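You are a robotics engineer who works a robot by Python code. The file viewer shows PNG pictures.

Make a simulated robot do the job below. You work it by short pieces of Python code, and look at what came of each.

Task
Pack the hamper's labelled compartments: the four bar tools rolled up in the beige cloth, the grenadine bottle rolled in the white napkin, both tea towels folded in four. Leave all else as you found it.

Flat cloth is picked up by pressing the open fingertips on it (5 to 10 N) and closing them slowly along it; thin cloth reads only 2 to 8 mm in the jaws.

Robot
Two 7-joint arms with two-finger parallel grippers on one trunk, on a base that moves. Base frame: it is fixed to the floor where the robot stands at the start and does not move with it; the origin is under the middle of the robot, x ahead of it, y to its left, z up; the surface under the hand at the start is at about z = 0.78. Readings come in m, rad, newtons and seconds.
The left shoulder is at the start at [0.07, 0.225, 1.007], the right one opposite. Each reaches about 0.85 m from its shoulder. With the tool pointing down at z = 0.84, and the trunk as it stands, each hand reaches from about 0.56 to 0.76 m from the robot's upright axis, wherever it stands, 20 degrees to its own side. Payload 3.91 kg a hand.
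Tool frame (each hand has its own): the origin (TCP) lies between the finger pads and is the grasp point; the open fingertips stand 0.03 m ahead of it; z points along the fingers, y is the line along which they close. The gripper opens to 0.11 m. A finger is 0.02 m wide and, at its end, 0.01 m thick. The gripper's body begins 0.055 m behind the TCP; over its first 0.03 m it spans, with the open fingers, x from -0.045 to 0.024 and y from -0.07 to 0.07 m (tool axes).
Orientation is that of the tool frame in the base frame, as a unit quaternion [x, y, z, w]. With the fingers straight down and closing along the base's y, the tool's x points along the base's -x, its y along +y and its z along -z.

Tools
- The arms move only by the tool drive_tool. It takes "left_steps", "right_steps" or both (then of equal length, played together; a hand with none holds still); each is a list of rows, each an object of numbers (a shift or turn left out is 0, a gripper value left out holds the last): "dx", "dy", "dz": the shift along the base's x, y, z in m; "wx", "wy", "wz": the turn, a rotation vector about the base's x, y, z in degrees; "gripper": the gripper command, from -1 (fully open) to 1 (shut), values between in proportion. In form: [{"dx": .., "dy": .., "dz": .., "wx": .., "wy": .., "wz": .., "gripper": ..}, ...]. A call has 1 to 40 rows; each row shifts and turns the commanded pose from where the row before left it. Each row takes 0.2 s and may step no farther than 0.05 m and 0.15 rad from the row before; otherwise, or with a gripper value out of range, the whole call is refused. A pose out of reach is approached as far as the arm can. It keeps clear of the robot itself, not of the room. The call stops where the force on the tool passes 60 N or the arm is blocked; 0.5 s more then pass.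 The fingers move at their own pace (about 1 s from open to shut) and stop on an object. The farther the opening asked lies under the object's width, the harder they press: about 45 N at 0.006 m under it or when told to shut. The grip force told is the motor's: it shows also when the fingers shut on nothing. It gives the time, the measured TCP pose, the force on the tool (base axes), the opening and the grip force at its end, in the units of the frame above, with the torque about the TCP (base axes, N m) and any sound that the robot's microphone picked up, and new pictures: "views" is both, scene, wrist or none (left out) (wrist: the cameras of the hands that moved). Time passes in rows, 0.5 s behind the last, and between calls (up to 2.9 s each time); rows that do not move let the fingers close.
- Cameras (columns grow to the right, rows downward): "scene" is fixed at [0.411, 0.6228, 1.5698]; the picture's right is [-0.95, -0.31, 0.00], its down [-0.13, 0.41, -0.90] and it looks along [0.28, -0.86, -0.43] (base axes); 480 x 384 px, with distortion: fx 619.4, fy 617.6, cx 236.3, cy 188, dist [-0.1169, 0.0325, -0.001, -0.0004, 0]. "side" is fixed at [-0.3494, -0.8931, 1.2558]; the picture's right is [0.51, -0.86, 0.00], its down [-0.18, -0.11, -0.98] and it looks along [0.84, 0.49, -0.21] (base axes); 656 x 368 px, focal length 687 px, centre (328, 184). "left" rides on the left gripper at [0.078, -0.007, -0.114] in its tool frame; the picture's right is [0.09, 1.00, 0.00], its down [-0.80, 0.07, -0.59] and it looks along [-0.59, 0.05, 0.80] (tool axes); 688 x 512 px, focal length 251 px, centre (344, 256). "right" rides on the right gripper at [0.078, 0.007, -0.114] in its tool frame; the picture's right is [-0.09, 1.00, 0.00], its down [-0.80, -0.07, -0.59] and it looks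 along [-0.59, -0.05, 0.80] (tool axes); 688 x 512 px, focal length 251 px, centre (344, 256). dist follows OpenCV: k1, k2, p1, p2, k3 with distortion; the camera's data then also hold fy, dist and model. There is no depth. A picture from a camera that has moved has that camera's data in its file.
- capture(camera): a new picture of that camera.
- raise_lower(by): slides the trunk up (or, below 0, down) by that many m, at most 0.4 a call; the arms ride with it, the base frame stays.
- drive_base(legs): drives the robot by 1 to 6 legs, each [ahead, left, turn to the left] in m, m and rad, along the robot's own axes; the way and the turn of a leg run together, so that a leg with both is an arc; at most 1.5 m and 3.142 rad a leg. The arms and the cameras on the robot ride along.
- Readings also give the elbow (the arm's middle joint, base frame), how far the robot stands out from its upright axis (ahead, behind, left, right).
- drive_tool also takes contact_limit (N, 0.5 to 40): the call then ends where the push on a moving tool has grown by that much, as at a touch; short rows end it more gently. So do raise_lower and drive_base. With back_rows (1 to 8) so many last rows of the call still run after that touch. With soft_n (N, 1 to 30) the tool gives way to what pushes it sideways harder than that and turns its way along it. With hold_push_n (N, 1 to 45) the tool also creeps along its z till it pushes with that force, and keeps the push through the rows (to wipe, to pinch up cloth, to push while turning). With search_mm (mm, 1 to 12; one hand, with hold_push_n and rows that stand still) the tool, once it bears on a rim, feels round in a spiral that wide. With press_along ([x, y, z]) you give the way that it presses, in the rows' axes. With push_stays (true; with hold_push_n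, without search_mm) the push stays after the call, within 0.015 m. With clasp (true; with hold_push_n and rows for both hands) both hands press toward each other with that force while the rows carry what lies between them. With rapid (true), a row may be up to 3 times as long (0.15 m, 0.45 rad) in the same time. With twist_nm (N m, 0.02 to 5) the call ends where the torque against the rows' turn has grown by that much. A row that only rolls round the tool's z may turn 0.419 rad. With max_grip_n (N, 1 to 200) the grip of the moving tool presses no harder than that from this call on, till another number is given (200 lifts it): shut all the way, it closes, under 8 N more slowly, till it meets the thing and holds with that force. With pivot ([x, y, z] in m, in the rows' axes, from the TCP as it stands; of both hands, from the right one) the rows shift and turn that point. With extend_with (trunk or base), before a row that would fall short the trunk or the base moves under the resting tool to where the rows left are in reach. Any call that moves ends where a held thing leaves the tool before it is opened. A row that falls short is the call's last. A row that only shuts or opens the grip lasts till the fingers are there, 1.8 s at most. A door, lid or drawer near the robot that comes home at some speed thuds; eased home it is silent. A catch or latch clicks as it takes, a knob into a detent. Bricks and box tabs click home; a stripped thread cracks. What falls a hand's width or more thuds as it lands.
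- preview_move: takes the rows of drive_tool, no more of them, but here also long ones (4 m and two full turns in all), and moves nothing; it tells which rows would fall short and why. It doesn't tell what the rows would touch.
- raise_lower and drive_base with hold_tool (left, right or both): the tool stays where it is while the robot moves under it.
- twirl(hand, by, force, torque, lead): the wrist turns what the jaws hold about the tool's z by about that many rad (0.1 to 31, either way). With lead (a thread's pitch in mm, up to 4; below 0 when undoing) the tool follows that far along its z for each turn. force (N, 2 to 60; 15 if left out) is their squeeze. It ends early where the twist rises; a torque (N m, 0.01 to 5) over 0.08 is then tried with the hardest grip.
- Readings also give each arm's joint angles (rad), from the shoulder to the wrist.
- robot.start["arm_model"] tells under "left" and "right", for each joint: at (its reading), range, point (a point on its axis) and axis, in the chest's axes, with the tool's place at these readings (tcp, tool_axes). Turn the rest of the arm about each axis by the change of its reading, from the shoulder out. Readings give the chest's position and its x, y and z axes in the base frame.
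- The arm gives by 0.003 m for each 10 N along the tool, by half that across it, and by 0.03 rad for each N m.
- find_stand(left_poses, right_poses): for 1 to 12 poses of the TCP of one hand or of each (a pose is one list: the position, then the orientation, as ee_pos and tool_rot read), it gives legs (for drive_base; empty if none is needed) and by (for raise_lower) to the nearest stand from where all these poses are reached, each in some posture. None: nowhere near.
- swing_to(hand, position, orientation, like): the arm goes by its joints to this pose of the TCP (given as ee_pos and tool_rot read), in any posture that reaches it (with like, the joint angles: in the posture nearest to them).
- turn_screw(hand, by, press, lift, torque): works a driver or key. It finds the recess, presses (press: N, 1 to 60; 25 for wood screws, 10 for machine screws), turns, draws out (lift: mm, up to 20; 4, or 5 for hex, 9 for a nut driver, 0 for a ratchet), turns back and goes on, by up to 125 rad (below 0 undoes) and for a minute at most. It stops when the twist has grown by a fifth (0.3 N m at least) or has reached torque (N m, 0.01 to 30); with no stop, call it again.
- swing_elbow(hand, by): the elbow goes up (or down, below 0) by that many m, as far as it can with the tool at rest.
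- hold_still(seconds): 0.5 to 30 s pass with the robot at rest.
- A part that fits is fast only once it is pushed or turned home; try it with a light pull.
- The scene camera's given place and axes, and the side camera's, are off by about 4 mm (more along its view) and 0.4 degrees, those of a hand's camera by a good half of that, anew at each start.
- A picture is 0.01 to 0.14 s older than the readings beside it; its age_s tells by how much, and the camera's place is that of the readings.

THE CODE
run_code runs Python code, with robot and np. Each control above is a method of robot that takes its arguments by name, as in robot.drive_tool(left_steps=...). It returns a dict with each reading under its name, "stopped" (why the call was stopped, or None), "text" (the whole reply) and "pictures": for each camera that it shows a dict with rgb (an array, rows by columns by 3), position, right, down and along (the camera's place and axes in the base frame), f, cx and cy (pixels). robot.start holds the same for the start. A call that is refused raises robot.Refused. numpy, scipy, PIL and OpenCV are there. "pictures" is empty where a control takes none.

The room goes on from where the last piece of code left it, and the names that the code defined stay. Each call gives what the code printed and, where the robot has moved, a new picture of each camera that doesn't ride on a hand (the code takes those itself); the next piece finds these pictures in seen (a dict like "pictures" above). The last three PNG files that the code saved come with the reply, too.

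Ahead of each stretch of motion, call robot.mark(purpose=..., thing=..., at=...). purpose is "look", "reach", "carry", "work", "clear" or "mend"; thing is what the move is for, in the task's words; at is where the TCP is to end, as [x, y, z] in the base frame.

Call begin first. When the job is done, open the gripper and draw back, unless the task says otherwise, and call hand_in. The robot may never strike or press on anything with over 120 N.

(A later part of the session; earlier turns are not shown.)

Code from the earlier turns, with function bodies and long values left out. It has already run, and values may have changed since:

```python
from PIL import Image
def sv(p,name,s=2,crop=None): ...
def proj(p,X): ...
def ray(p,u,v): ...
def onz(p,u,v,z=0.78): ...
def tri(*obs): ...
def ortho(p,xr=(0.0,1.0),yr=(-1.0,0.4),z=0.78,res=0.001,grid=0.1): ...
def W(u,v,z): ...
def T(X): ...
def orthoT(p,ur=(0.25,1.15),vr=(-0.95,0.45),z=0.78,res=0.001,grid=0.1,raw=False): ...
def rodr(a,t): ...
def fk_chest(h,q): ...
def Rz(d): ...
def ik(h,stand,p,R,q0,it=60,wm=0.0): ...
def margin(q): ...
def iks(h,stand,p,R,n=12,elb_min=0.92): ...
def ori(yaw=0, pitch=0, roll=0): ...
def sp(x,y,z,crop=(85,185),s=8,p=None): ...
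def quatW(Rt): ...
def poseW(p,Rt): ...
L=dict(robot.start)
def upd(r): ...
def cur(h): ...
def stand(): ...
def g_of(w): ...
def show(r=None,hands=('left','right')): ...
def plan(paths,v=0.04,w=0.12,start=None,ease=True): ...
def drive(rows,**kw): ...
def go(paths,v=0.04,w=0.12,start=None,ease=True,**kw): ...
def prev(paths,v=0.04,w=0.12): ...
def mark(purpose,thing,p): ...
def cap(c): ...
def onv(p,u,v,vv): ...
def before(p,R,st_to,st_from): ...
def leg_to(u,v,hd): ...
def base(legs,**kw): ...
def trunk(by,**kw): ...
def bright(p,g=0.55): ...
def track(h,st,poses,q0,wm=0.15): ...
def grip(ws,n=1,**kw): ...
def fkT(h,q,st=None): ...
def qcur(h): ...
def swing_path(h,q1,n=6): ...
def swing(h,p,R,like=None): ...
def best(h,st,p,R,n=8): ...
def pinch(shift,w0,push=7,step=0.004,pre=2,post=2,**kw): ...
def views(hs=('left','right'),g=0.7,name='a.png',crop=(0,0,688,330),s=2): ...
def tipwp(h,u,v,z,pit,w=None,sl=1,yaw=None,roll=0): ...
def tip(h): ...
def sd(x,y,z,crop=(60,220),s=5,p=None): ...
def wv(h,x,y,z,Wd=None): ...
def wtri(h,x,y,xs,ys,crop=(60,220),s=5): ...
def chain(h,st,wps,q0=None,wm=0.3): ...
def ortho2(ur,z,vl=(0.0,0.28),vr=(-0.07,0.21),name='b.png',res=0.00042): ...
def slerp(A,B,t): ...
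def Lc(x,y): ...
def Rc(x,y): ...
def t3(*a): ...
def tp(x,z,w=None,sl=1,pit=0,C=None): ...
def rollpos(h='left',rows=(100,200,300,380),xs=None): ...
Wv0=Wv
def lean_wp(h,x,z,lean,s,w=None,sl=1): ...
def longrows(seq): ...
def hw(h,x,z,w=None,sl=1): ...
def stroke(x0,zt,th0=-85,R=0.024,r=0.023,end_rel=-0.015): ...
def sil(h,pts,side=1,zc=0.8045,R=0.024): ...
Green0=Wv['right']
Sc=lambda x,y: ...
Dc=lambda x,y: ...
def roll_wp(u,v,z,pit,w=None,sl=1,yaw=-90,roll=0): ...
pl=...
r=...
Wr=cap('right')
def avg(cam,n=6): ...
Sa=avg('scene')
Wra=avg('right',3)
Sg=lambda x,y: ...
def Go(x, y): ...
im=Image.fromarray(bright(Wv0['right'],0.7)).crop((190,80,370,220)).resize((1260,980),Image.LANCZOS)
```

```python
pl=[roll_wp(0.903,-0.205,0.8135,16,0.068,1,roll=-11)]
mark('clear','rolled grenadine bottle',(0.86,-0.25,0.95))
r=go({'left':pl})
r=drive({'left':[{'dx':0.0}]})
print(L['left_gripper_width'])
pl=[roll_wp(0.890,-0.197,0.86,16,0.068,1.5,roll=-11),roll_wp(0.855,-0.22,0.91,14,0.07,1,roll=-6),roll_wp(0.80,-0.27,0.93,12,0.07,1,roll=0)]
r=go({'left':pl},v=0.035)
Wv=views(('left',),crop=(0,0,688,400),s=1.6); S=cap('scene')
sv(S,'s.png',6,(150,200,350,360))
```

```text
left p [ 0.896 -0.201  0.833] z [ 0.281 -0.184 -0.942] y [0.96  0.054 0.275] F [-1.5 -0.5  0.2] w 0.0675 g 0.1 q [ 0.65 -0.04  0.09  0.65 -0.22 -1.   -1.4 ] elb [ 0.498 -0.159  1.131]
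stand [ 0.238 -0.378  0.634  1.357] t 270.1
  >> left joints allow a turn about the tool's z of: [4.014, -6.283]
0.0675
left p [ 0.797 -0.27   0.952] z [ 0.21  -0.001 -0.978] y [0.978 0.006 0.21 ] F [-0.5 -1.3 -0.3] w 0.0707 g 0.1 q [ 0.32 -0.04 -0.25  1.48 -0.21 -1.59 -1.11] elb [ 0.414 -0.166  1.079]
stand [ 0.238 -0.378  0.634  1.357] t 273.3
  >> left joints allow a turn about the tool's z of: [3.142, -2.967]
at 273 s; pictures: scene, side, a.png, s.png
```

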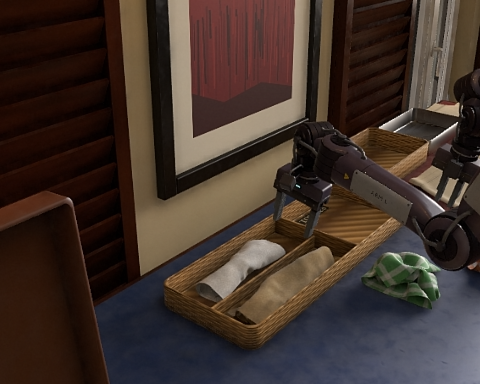

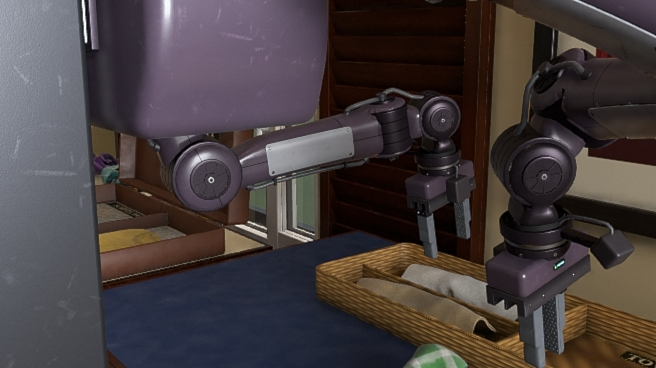

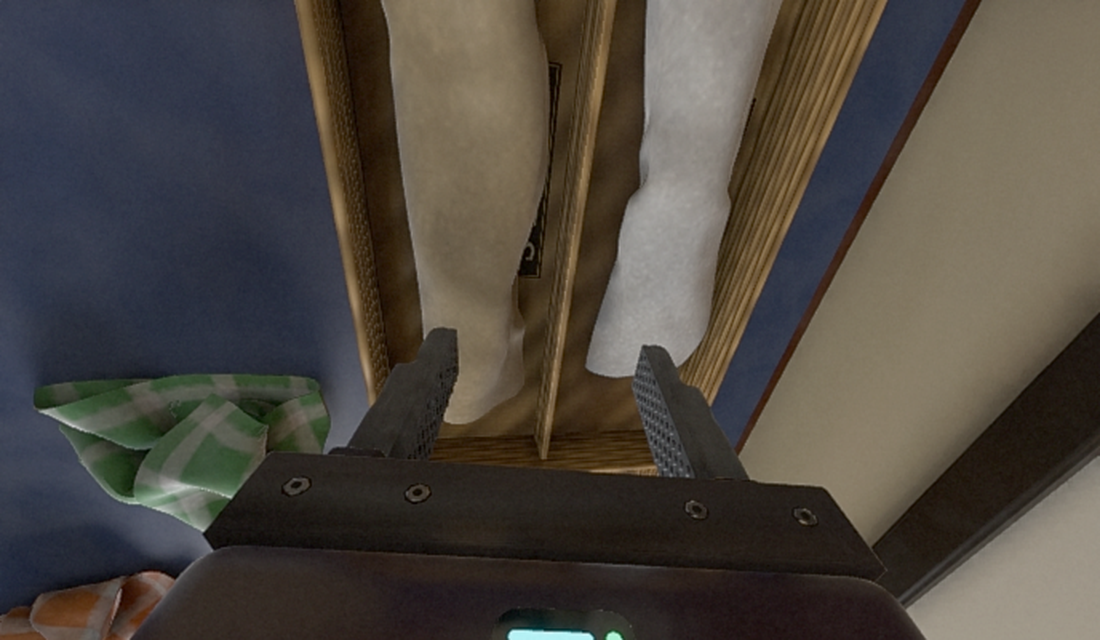

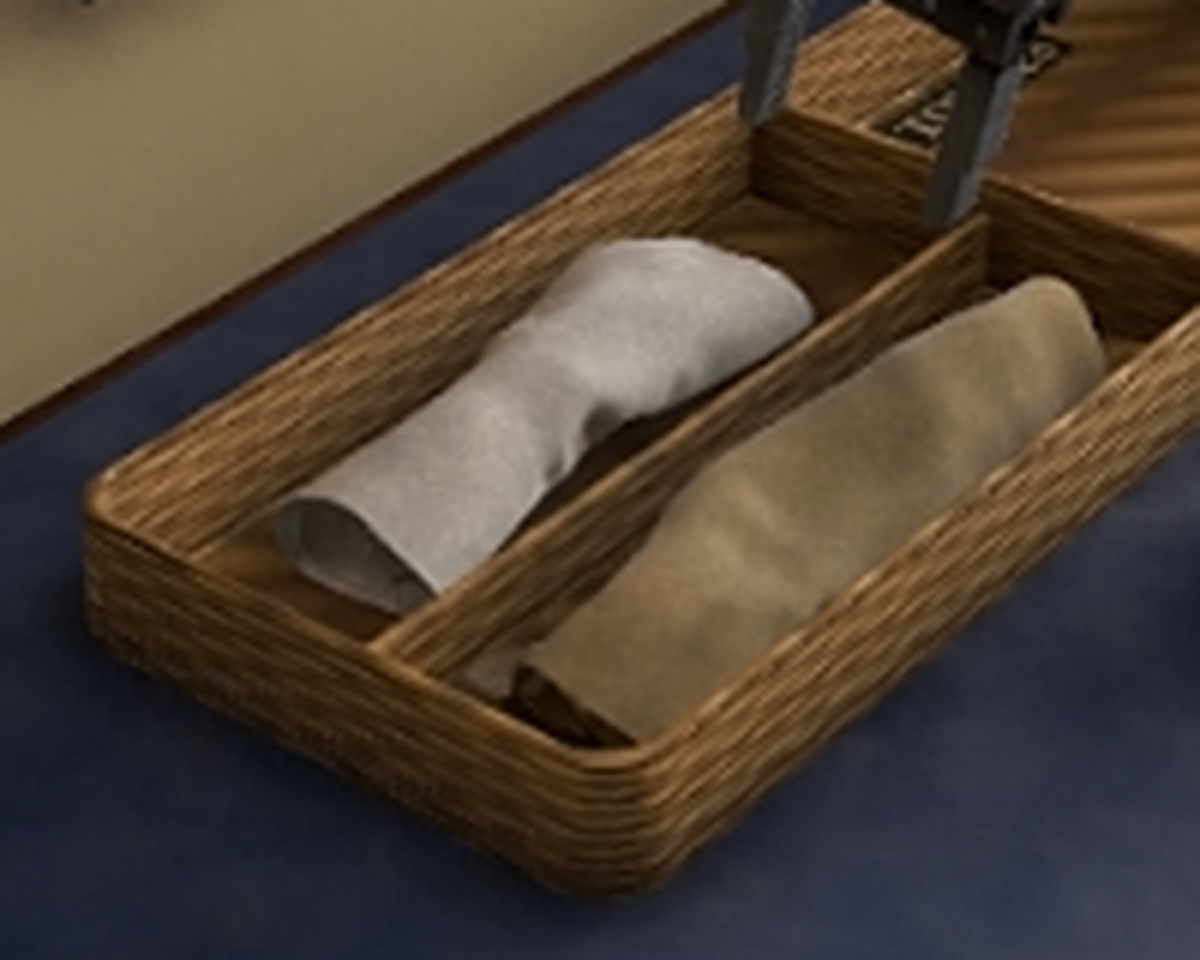

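```python
Lg0=Wv['left']
mark('reach','green tea towel',(0.598,-0.366,0.82))
r=base([leg_to(0.04,-0.385,0)])
Wv=views(crop=(0,0,688,330),s=2); S=cap('scene'); Sd=cap('side')
Org1=Wv['right']; Lg1=Wv['left']
```

```text
left p [ 0.6   -0.283  0.951] z [ 0.209 -0.004 -0.978] y [ 0.978 -0.005  0.209] F [ 0.  -0.3  0.2] w 0.0707 g 0.1 q [ 0.32 -0.04 -0.25  1.48 -0.21 -1.59 -1.11] elb [ 0.219 -0.175  1.079]
right p [ 0.377 -0.601  0.95 ] z [ 0.214  0.003 -0.977] y [-0.976  0.042 -0.214] F [-1.6  1.3 -0.2] w 0.022 g 0.1 q [ 0.56  1.08 -1.04  2.2  -1.31 -0.75  0.9 ] elb [ 0.196 -0.866  1.23 ]
stand [ 0.039 -0.385  0.118  1.357] t 275.5
[-0.1004, -0.372, -0.347] [0.61, 0.26, 0.28, 0.56]
at 275 s; pictures: scene, side, a.png
```

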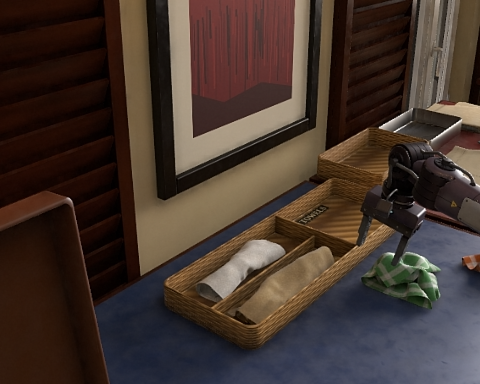

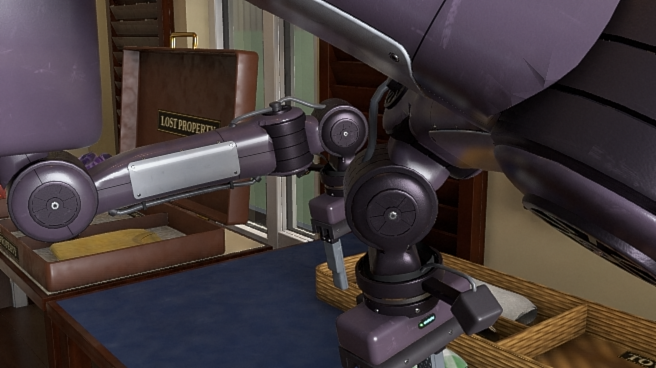

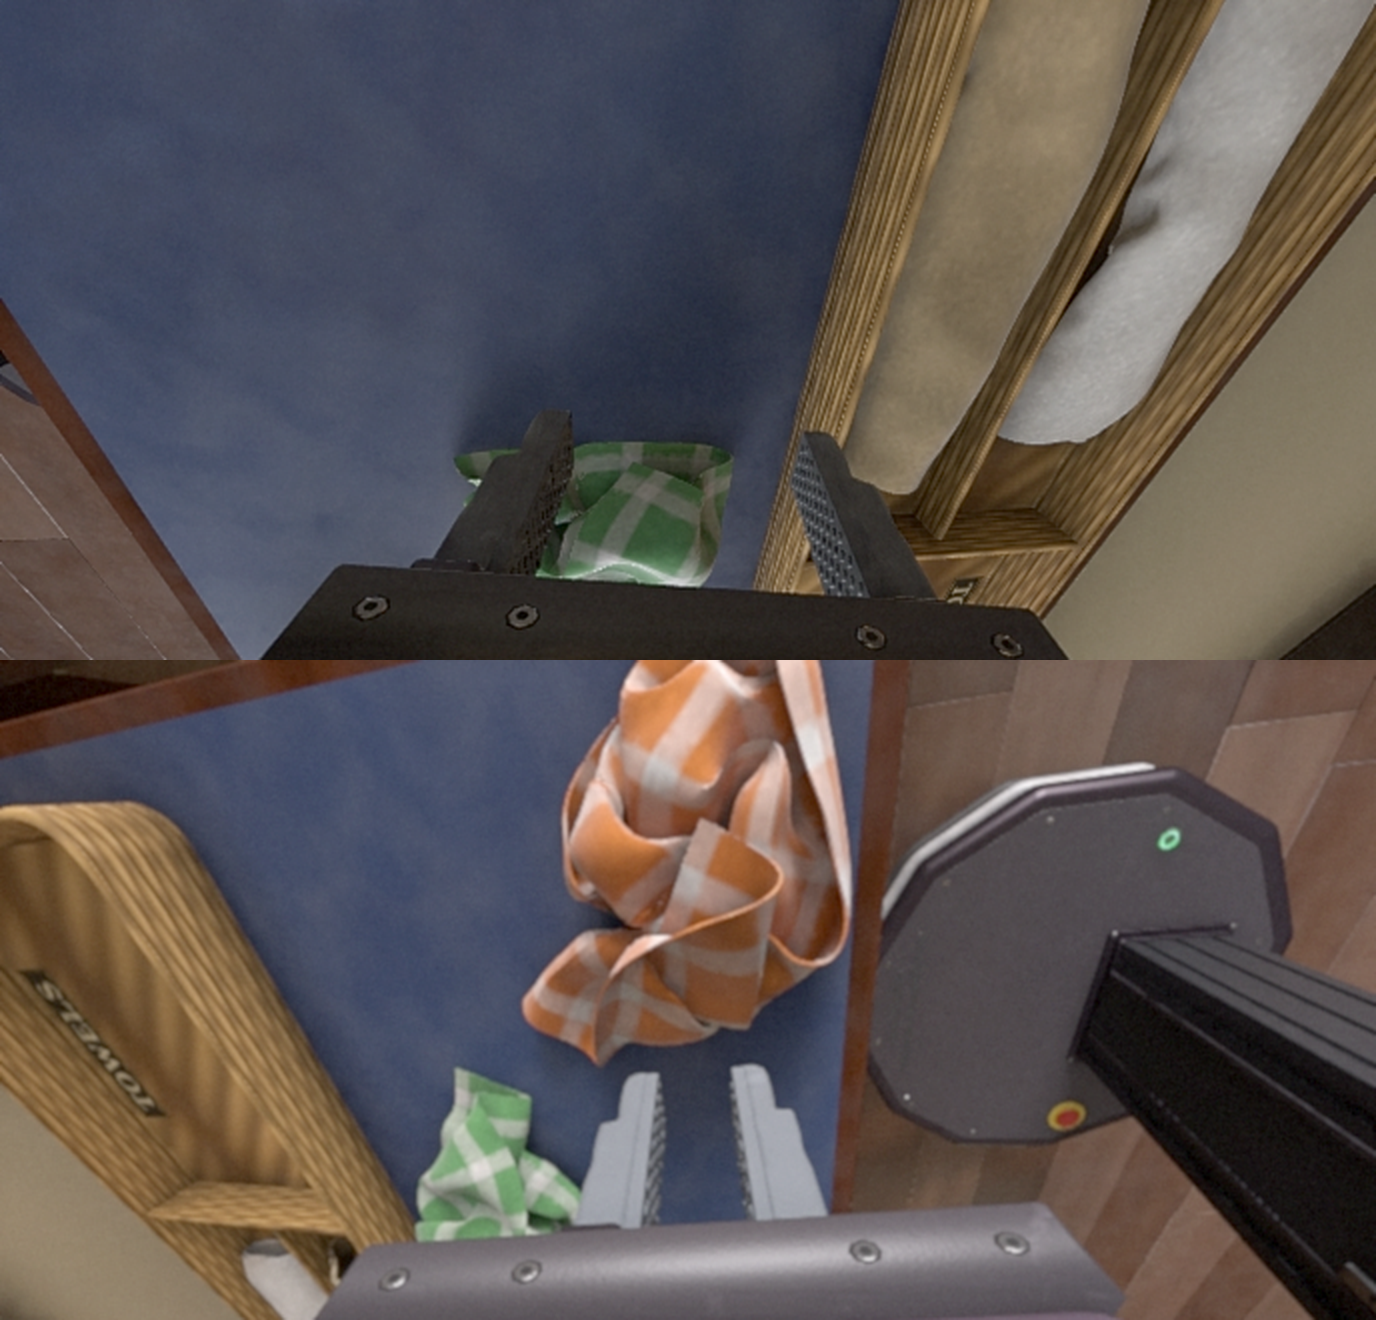

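```python
print('P',t3((Lg0,213/1.6,394/1.6),(Lg1,633/2,464/2)), t3((Lg1,633/2,464/2),Sg(415,522)),t3((Lg0,213/1.6,394/1.6),Sg(415,522)))
print('e1',t3((Lg0,268/1.6,425/1.6),(Lg1,703/2,490/2)))
print('A',t3((Lg0,34/1.6,400/1.6),(Lg1,455/2,462/2)))
a=Image.fromarray(bright(Lg0,0.6)).crop((10,215,220,345)).resize((1260,780),Image.LANCZOS)
b=Image.fromarray(bright(Lg1,0.6)).crop((220,210,380,300)).resize((1260,709),Image.LANCZOS)
im=Image.new('RGB',(1260,1490)); im.paste(a,(0,0)); im.paste(b,(0,781)); im.save('a.png')
sv(Org1,'b.png',8,(195,190,305,300))
```

```text
P (array([ 0.605, -0.366,  0.799]), array([0.001, 0.001])) (array([ 0.609, -0.369,  0.793]), array([0.003, 0.003])) (array([ 0.608, -0.363,  0.799]), array([0.003, 0.003]))
e1 (array([ 0.644, -0.372,  0.826]), array([0.001, 0.001]))
A (array([ 0.503, -0.368,  0.791]), array([0.002, 0.002]))
at 275 s; pictures: a.png, b.png
```

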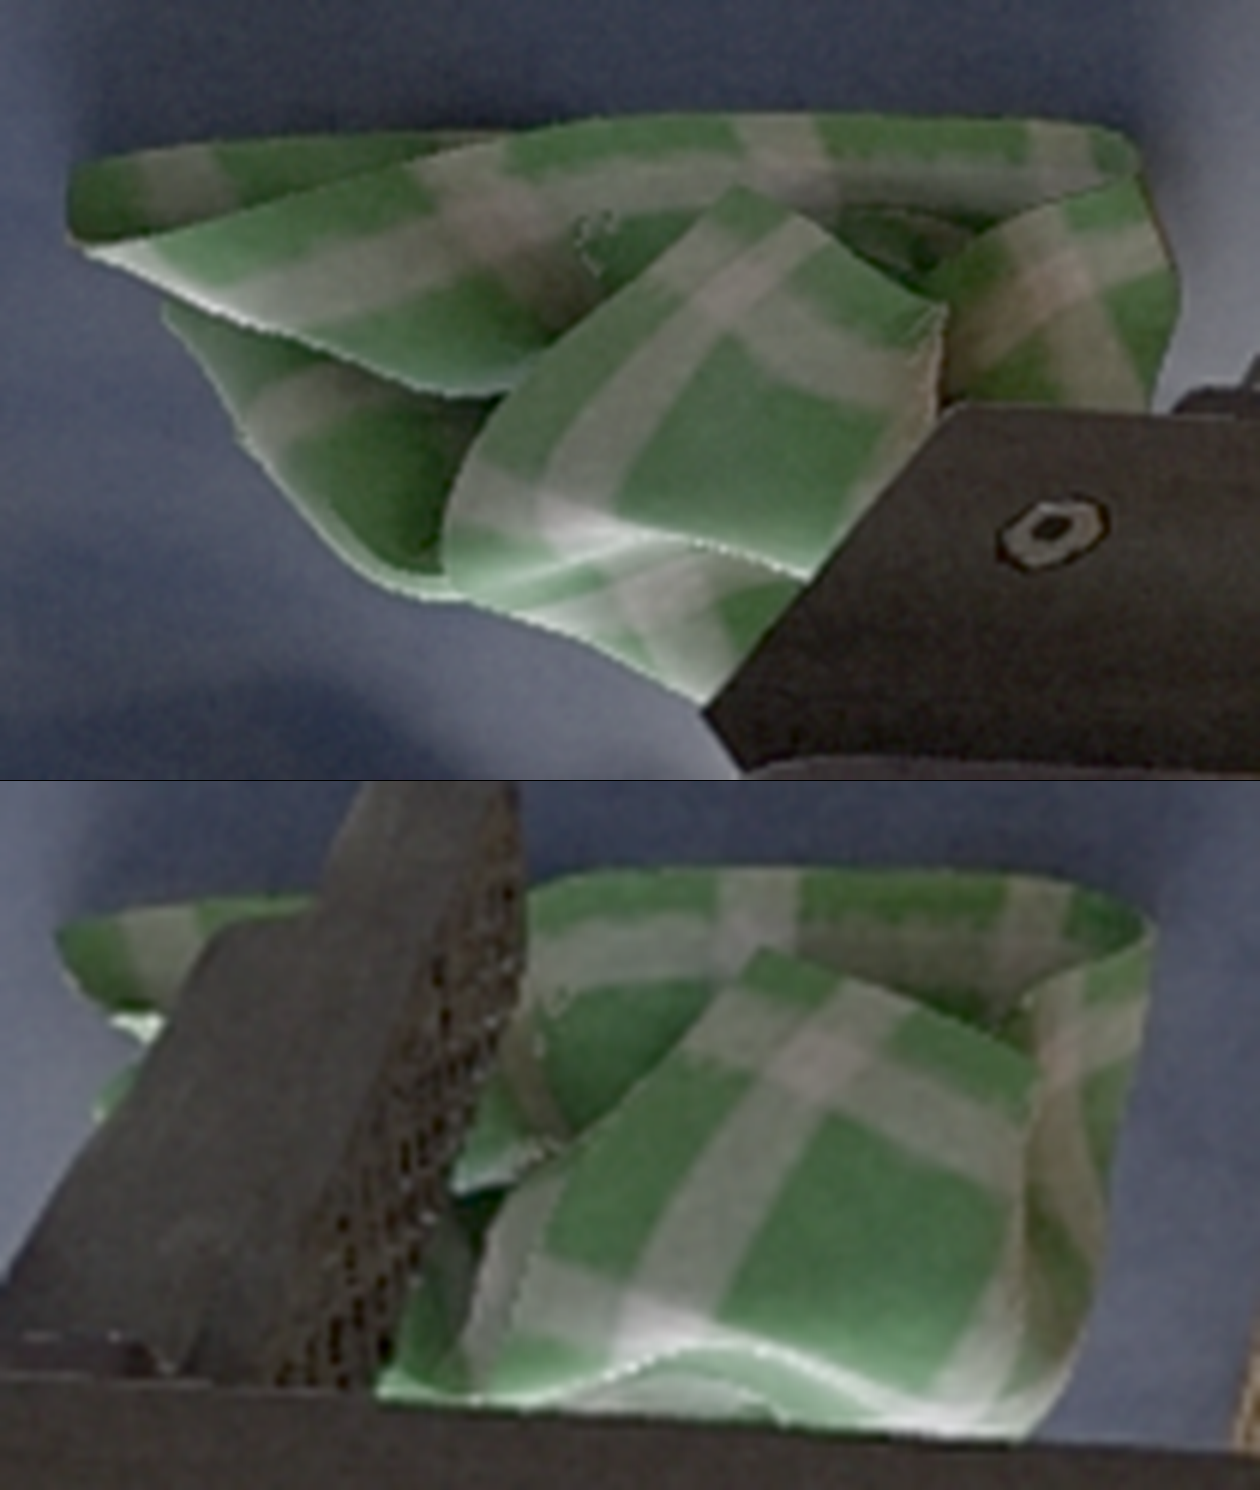

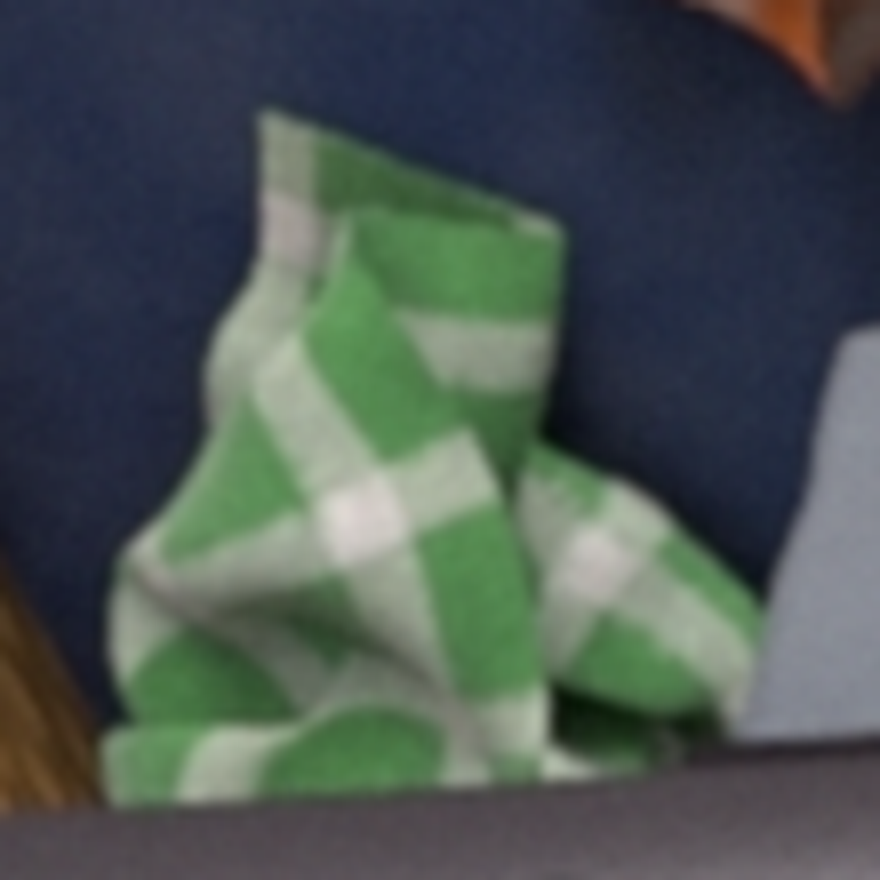

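```python
print('inner vertex',t3((Lg0,10+920/6,215+275/6),(Lg1,220+1025/7.875,210+(1000-781)/7.875)))
print('cross',t3((Lg0,10+735/6,215+283/6),(Lg1,220+825/7.875,210+(1060-781)/7.875)))
print('near edge stripe1',t3((Lg0,10+660/6,215+255/6),(Lg1,220+685/7.875,210+(1030-781)/7.875)))
print('near edge stripe2',t3((Lg0,10+460/6,215+462/6),(Lg1,220+505/7.875,210+(1245-781)/7.875)))
print('far edge stripe1',t3((Lg0,10+830/6,215+238/6),(Lg1,220+905/7.875,210+(1005-781)/7.875)))
def gwp(G,R,depth,w=None,sl=1):   # point G lies `depth` behind the fingertips
    return (np.array(G,float)+(depth-0.03)*R[:,2],R,w,sl)
for pit,ro in ((12,-45),(20,-45),(20,-35),(10,-35)):
    R=ori(-90,pit,ro); G=(0.610,-0.371,0.807)
    pl=[gwp(G,R,-0.045,0.052),gwp(G,R,0.011,0.052,2)]
    print(pit,ro); r=prev({'left':pl})
```

```text
inner vertex (array([ 0.642, -0.365,  0.825]), array([0.003, 0.003]))
cross (array([ 0.612, -0.371,  0.823]), array([0.001, 0.001]))
near edge stripe1 (array([ 0.593, -0.375,  0.807]), array([0.001, 0.001]))
near edge stripe2 (array([ 0.564, -0.399,  0.83 ]), array([0.001, 0.001]))
far edge stripe1 (array([ 0.625, -0.367,  0.816]), array([0., 0.]))
12 -45
rows 12
every row is in reach
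20 -45
rows 12
every row is in reach
20 -35
rows 10
every row is in reach
10 -35
rows 10
every row is in reach
at 275 s; pictures: scene, side
```

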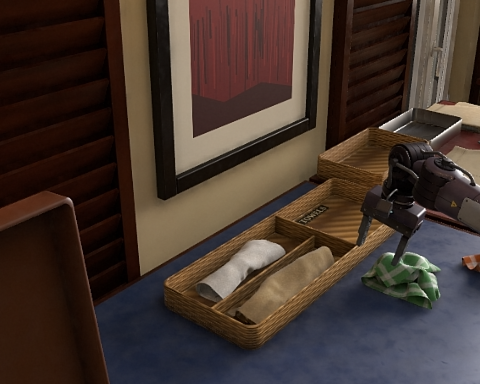

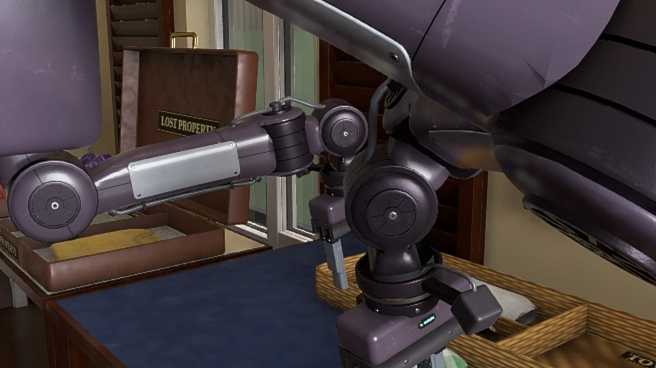

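```python
RL=ori(-90,12,-45); G=(0.608,-0.370,0.809)
pl=[gwp(G,RL,-0.03,0.064)]
pr=[tipwp('right',0.575,-0.565,0.885,12,0.036,yaw=90,roll=10)]
r=prev({'left':pl,'right':pr})
if 'every row' in r['text']:
    mark('reach','green tea towel',gwp(G,RL,0.011)[0])
    r=go({'left':pl,'right':pr})
    Wv=views(); S=cap('scene')
    sv(bright(S,0.7),'s.png',8,(330,220,470,330))
```

```text
rows 9
every row is in reach
left p [ 0.596 -0.328  0.85 ] z [ 0.212 -0.692 -0.69 ] y [0.977 0.152 0.148] F [ 2.2 -0.6  0.8] w 0.0648 g 0.1 q [ 0.4  -0.15  0.4   0.89 -1.05 -0.96 -0.85] elb [ 0.24  -0.196  1.091]
right p [ 0.569 -0.57   0.914] z [ 0.202  0.17  -0.965] y [-0.979  0.036 -0.199] F [-1.5  0.6 -0.4] w 0.0339 g 0.0 q [ 0.78  0.7  -1.    1.44 -1.16 -0.51  0.4 ] elb [ 0.281 -0.79   1.194]
stand [ 0.042 -0.385  0.118  1.358] t 278.5
  >> left joints allow a turn about the tool's z of: [4.189, -0.175] | right joints allow a turn about the tool's z of: [4.363, -4.014]
at 279 s; pictures: scene, side, a.png, s.png
```

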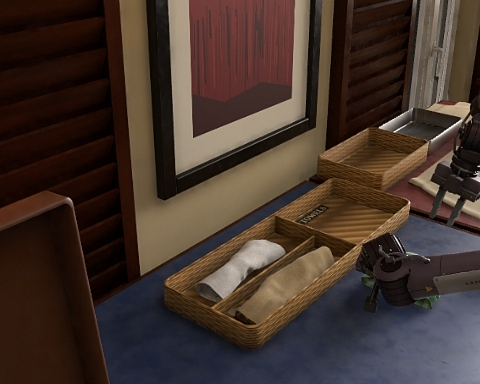

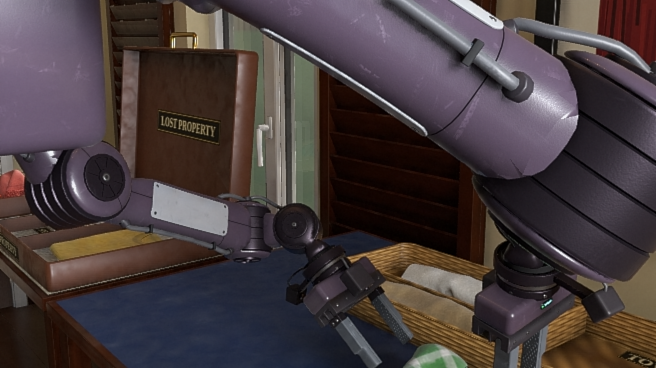

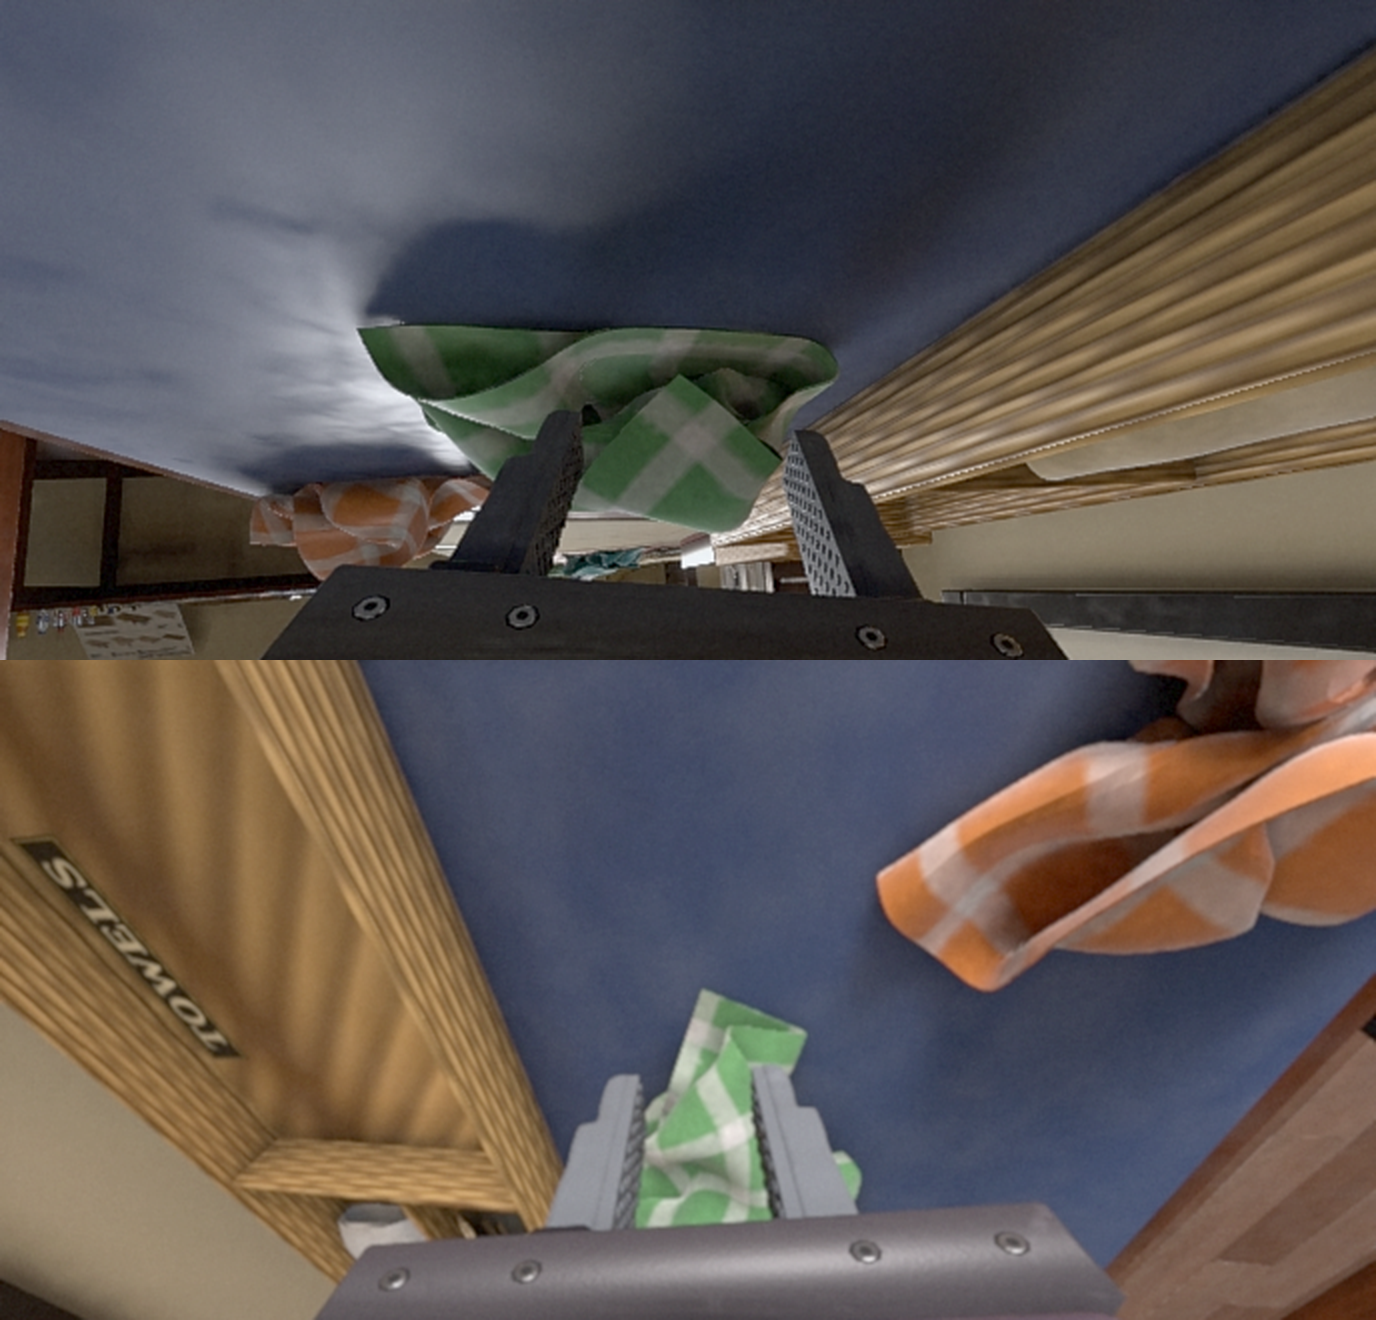

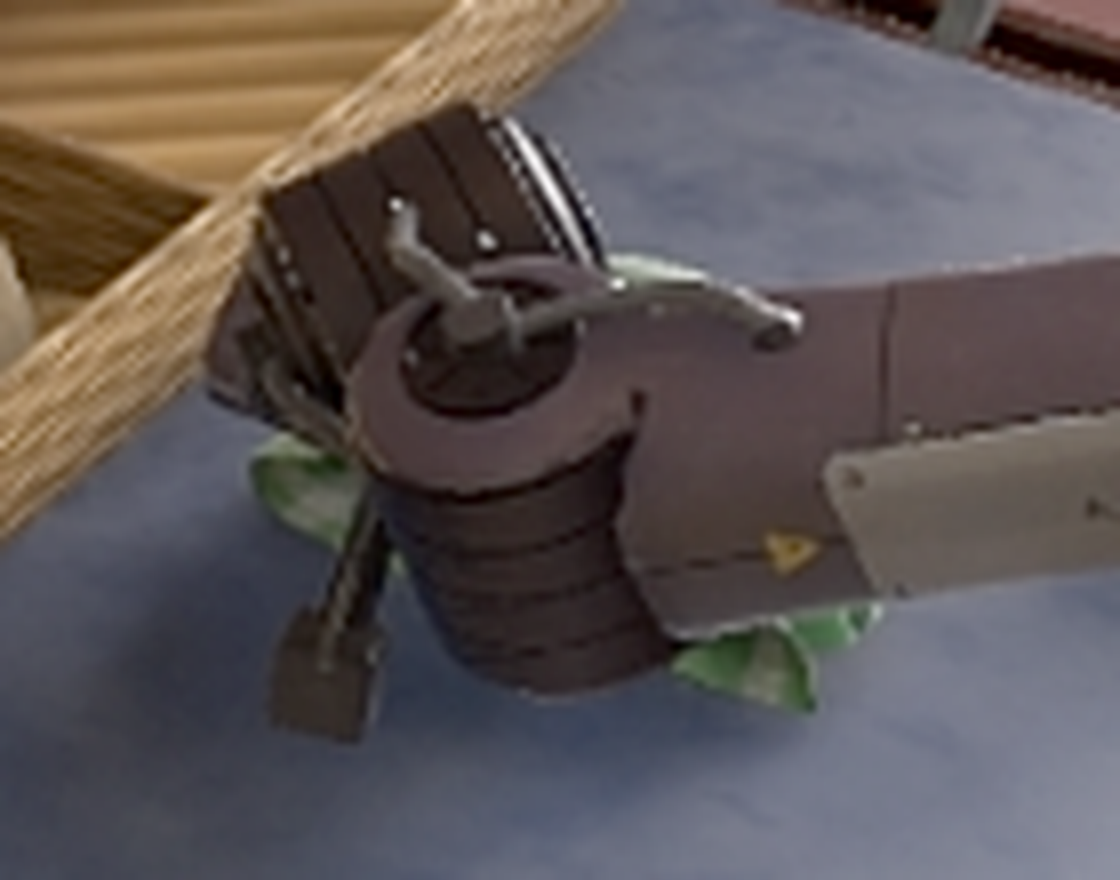

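```python
Lg2=Wv['left']
print('P',t3((Lg2,680/2,375/2),(Lg1,633/2,464/2),(Lg0,213/1.6,394/1.6)))
print('cross',t3((Lg2,692/2,440/2),(Lg0,10+735/6,215+283/6),(Lg1,220+825/7.875,210+(1060-781)/7.875)))
print('e1',t3((Lg2,783/2,460/2),(Lg0,268/1.6,425/1.6),(Lg1,703/2,490/2)))
print('ns1',t3((Lg2,645/2,397/2),(Lg0,10+685/6,215+230/6),(Lg1,220+705/7.875,210+(1005-781)/7.875)))
sv(bright(Lg2,0.6),'a.png',6,(230,150,440,290))
print('B',T(onz(Wv['right'],703/2,(988-660)/2,0.781)))
```

```text
P (array([ 0.605, -0.366,  0.8  ]), array([0.   , 0.001, 0.001]))
cross (array([ 0.611, -0.371,  0.822]), array([0.002, 0.001, 0.001]))
e1 (array([ 0.644, -0.37 ,  0.831]), array([0.002, 0.002, 0.003]))
ns1 (array([ 0.595, -0.373,  0.804]), array([0.002, 0.002, 0.001]))
B [ 0.59  -0.551  0.781]
at 279 s; pictures: a.png
```

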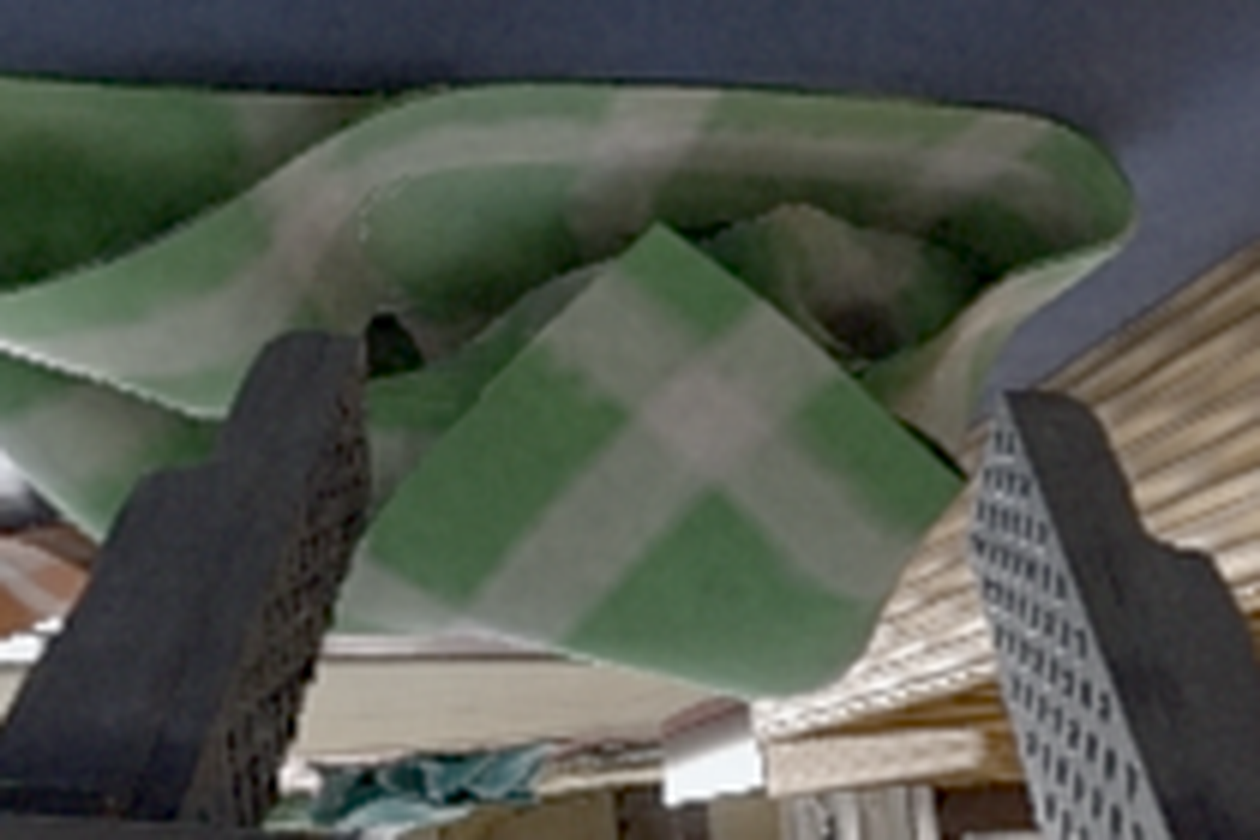

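```python
G=(0.608,-0.370,0.813)
r=go({'left':[gwp(G,RL,0.015,0.064,2)]})
r=grip({'left':0.0},n=2,max_grip_n=200)
Wv=views()
```

```text
left p [ 0.605 -0.359  0.824] z [ 0.202 -0.693 -0.692] y [0.979 0.142 0.145] F [ 0.4 -2.9  2.1] w 0.0648 g 0.1 q [ 0.47 -0.14  0.32  0.7  -0.89 -0.85 -0.97] elb [ 0.257 -0.196  1.1  ]
stand [ 0.042 -0.385  0.118  1.358] t 280.6
  >> left joints allow a turn about the tool's z of: [4.363, -0.175]
left p [ 0.605 -0.359  0.823] z [ 0.2   -0.694 -0.692] y [0.98  0.14  0.142] F [0.5 0.3 2.4] w 0.0032 g 44.7 q [ 0.47 -0.14  0.33  0.7  -0.89 -0.85 -0.97] elb [ 0.258 -0.195  1.101]
stand [ 0.042 -0.385  0.118  1.358] t 282.5
  >> left joints allow a turn about the tool's z of: [4.363, -0.175]
at 283 s; pictures: scene, side, a.png
```

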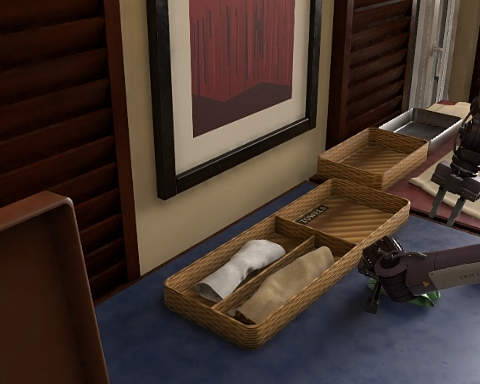

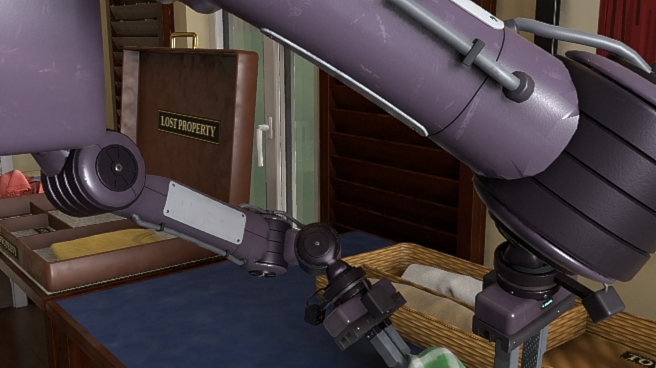

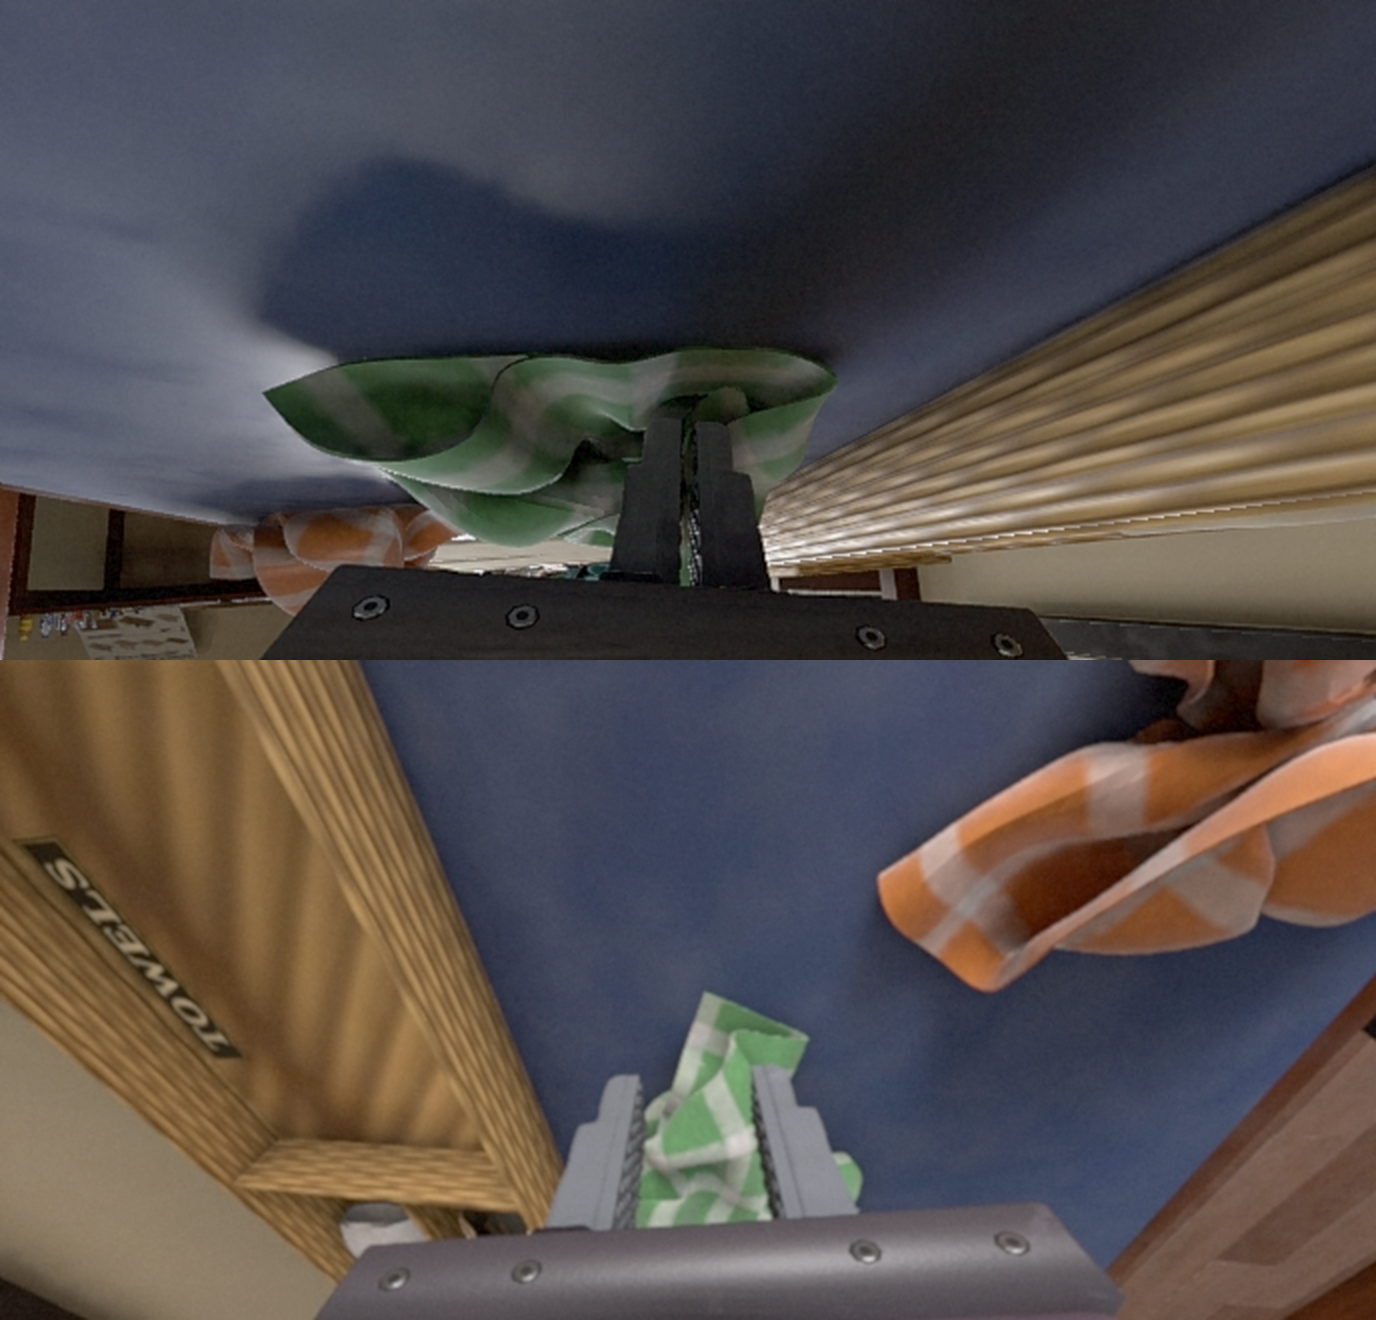

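```python
pl=[gwp((0.60,-0.365,0.85),RL,0.012),gwp((0.55,-0.35,0.91),ori(-90,18,-40),0.012),gwp((0.485,-0.335,0.93),ori(-90,22,-35),0.012)]
r=prev({'left':pl},v=0.03)
if 'every row' in r['text']:
    mark('work','green tea towel',pl[-1][0])
    r=go({'left':pl},v=0.03)
    Wv=views(); S=cap('scene')
    sv(bright(S,0.7),'s.png',7,(320,190,480,340))
```

```text
rows 9
every row is in reach
left p [ 0.478 -0.326  0.944] z [ 0.377 -0.53  -0.76 ] y [0.926 0.215 0.309] F [ 0.3 -0.3 -0.1] w 0.0032 g 45.3 q [-0.11  0.14 -0.1   1.87 -1.09 -0.86 -0.15] elb [ 0.095 -0.118  1.059]
stand [ 0.041 -0.385  0.118  1.357] t 286.3
  >> left joints allow a turn about the tool's z of: [3.491, -0.873]
at 287 s; pictures: scene, side, a.png, s.png
```

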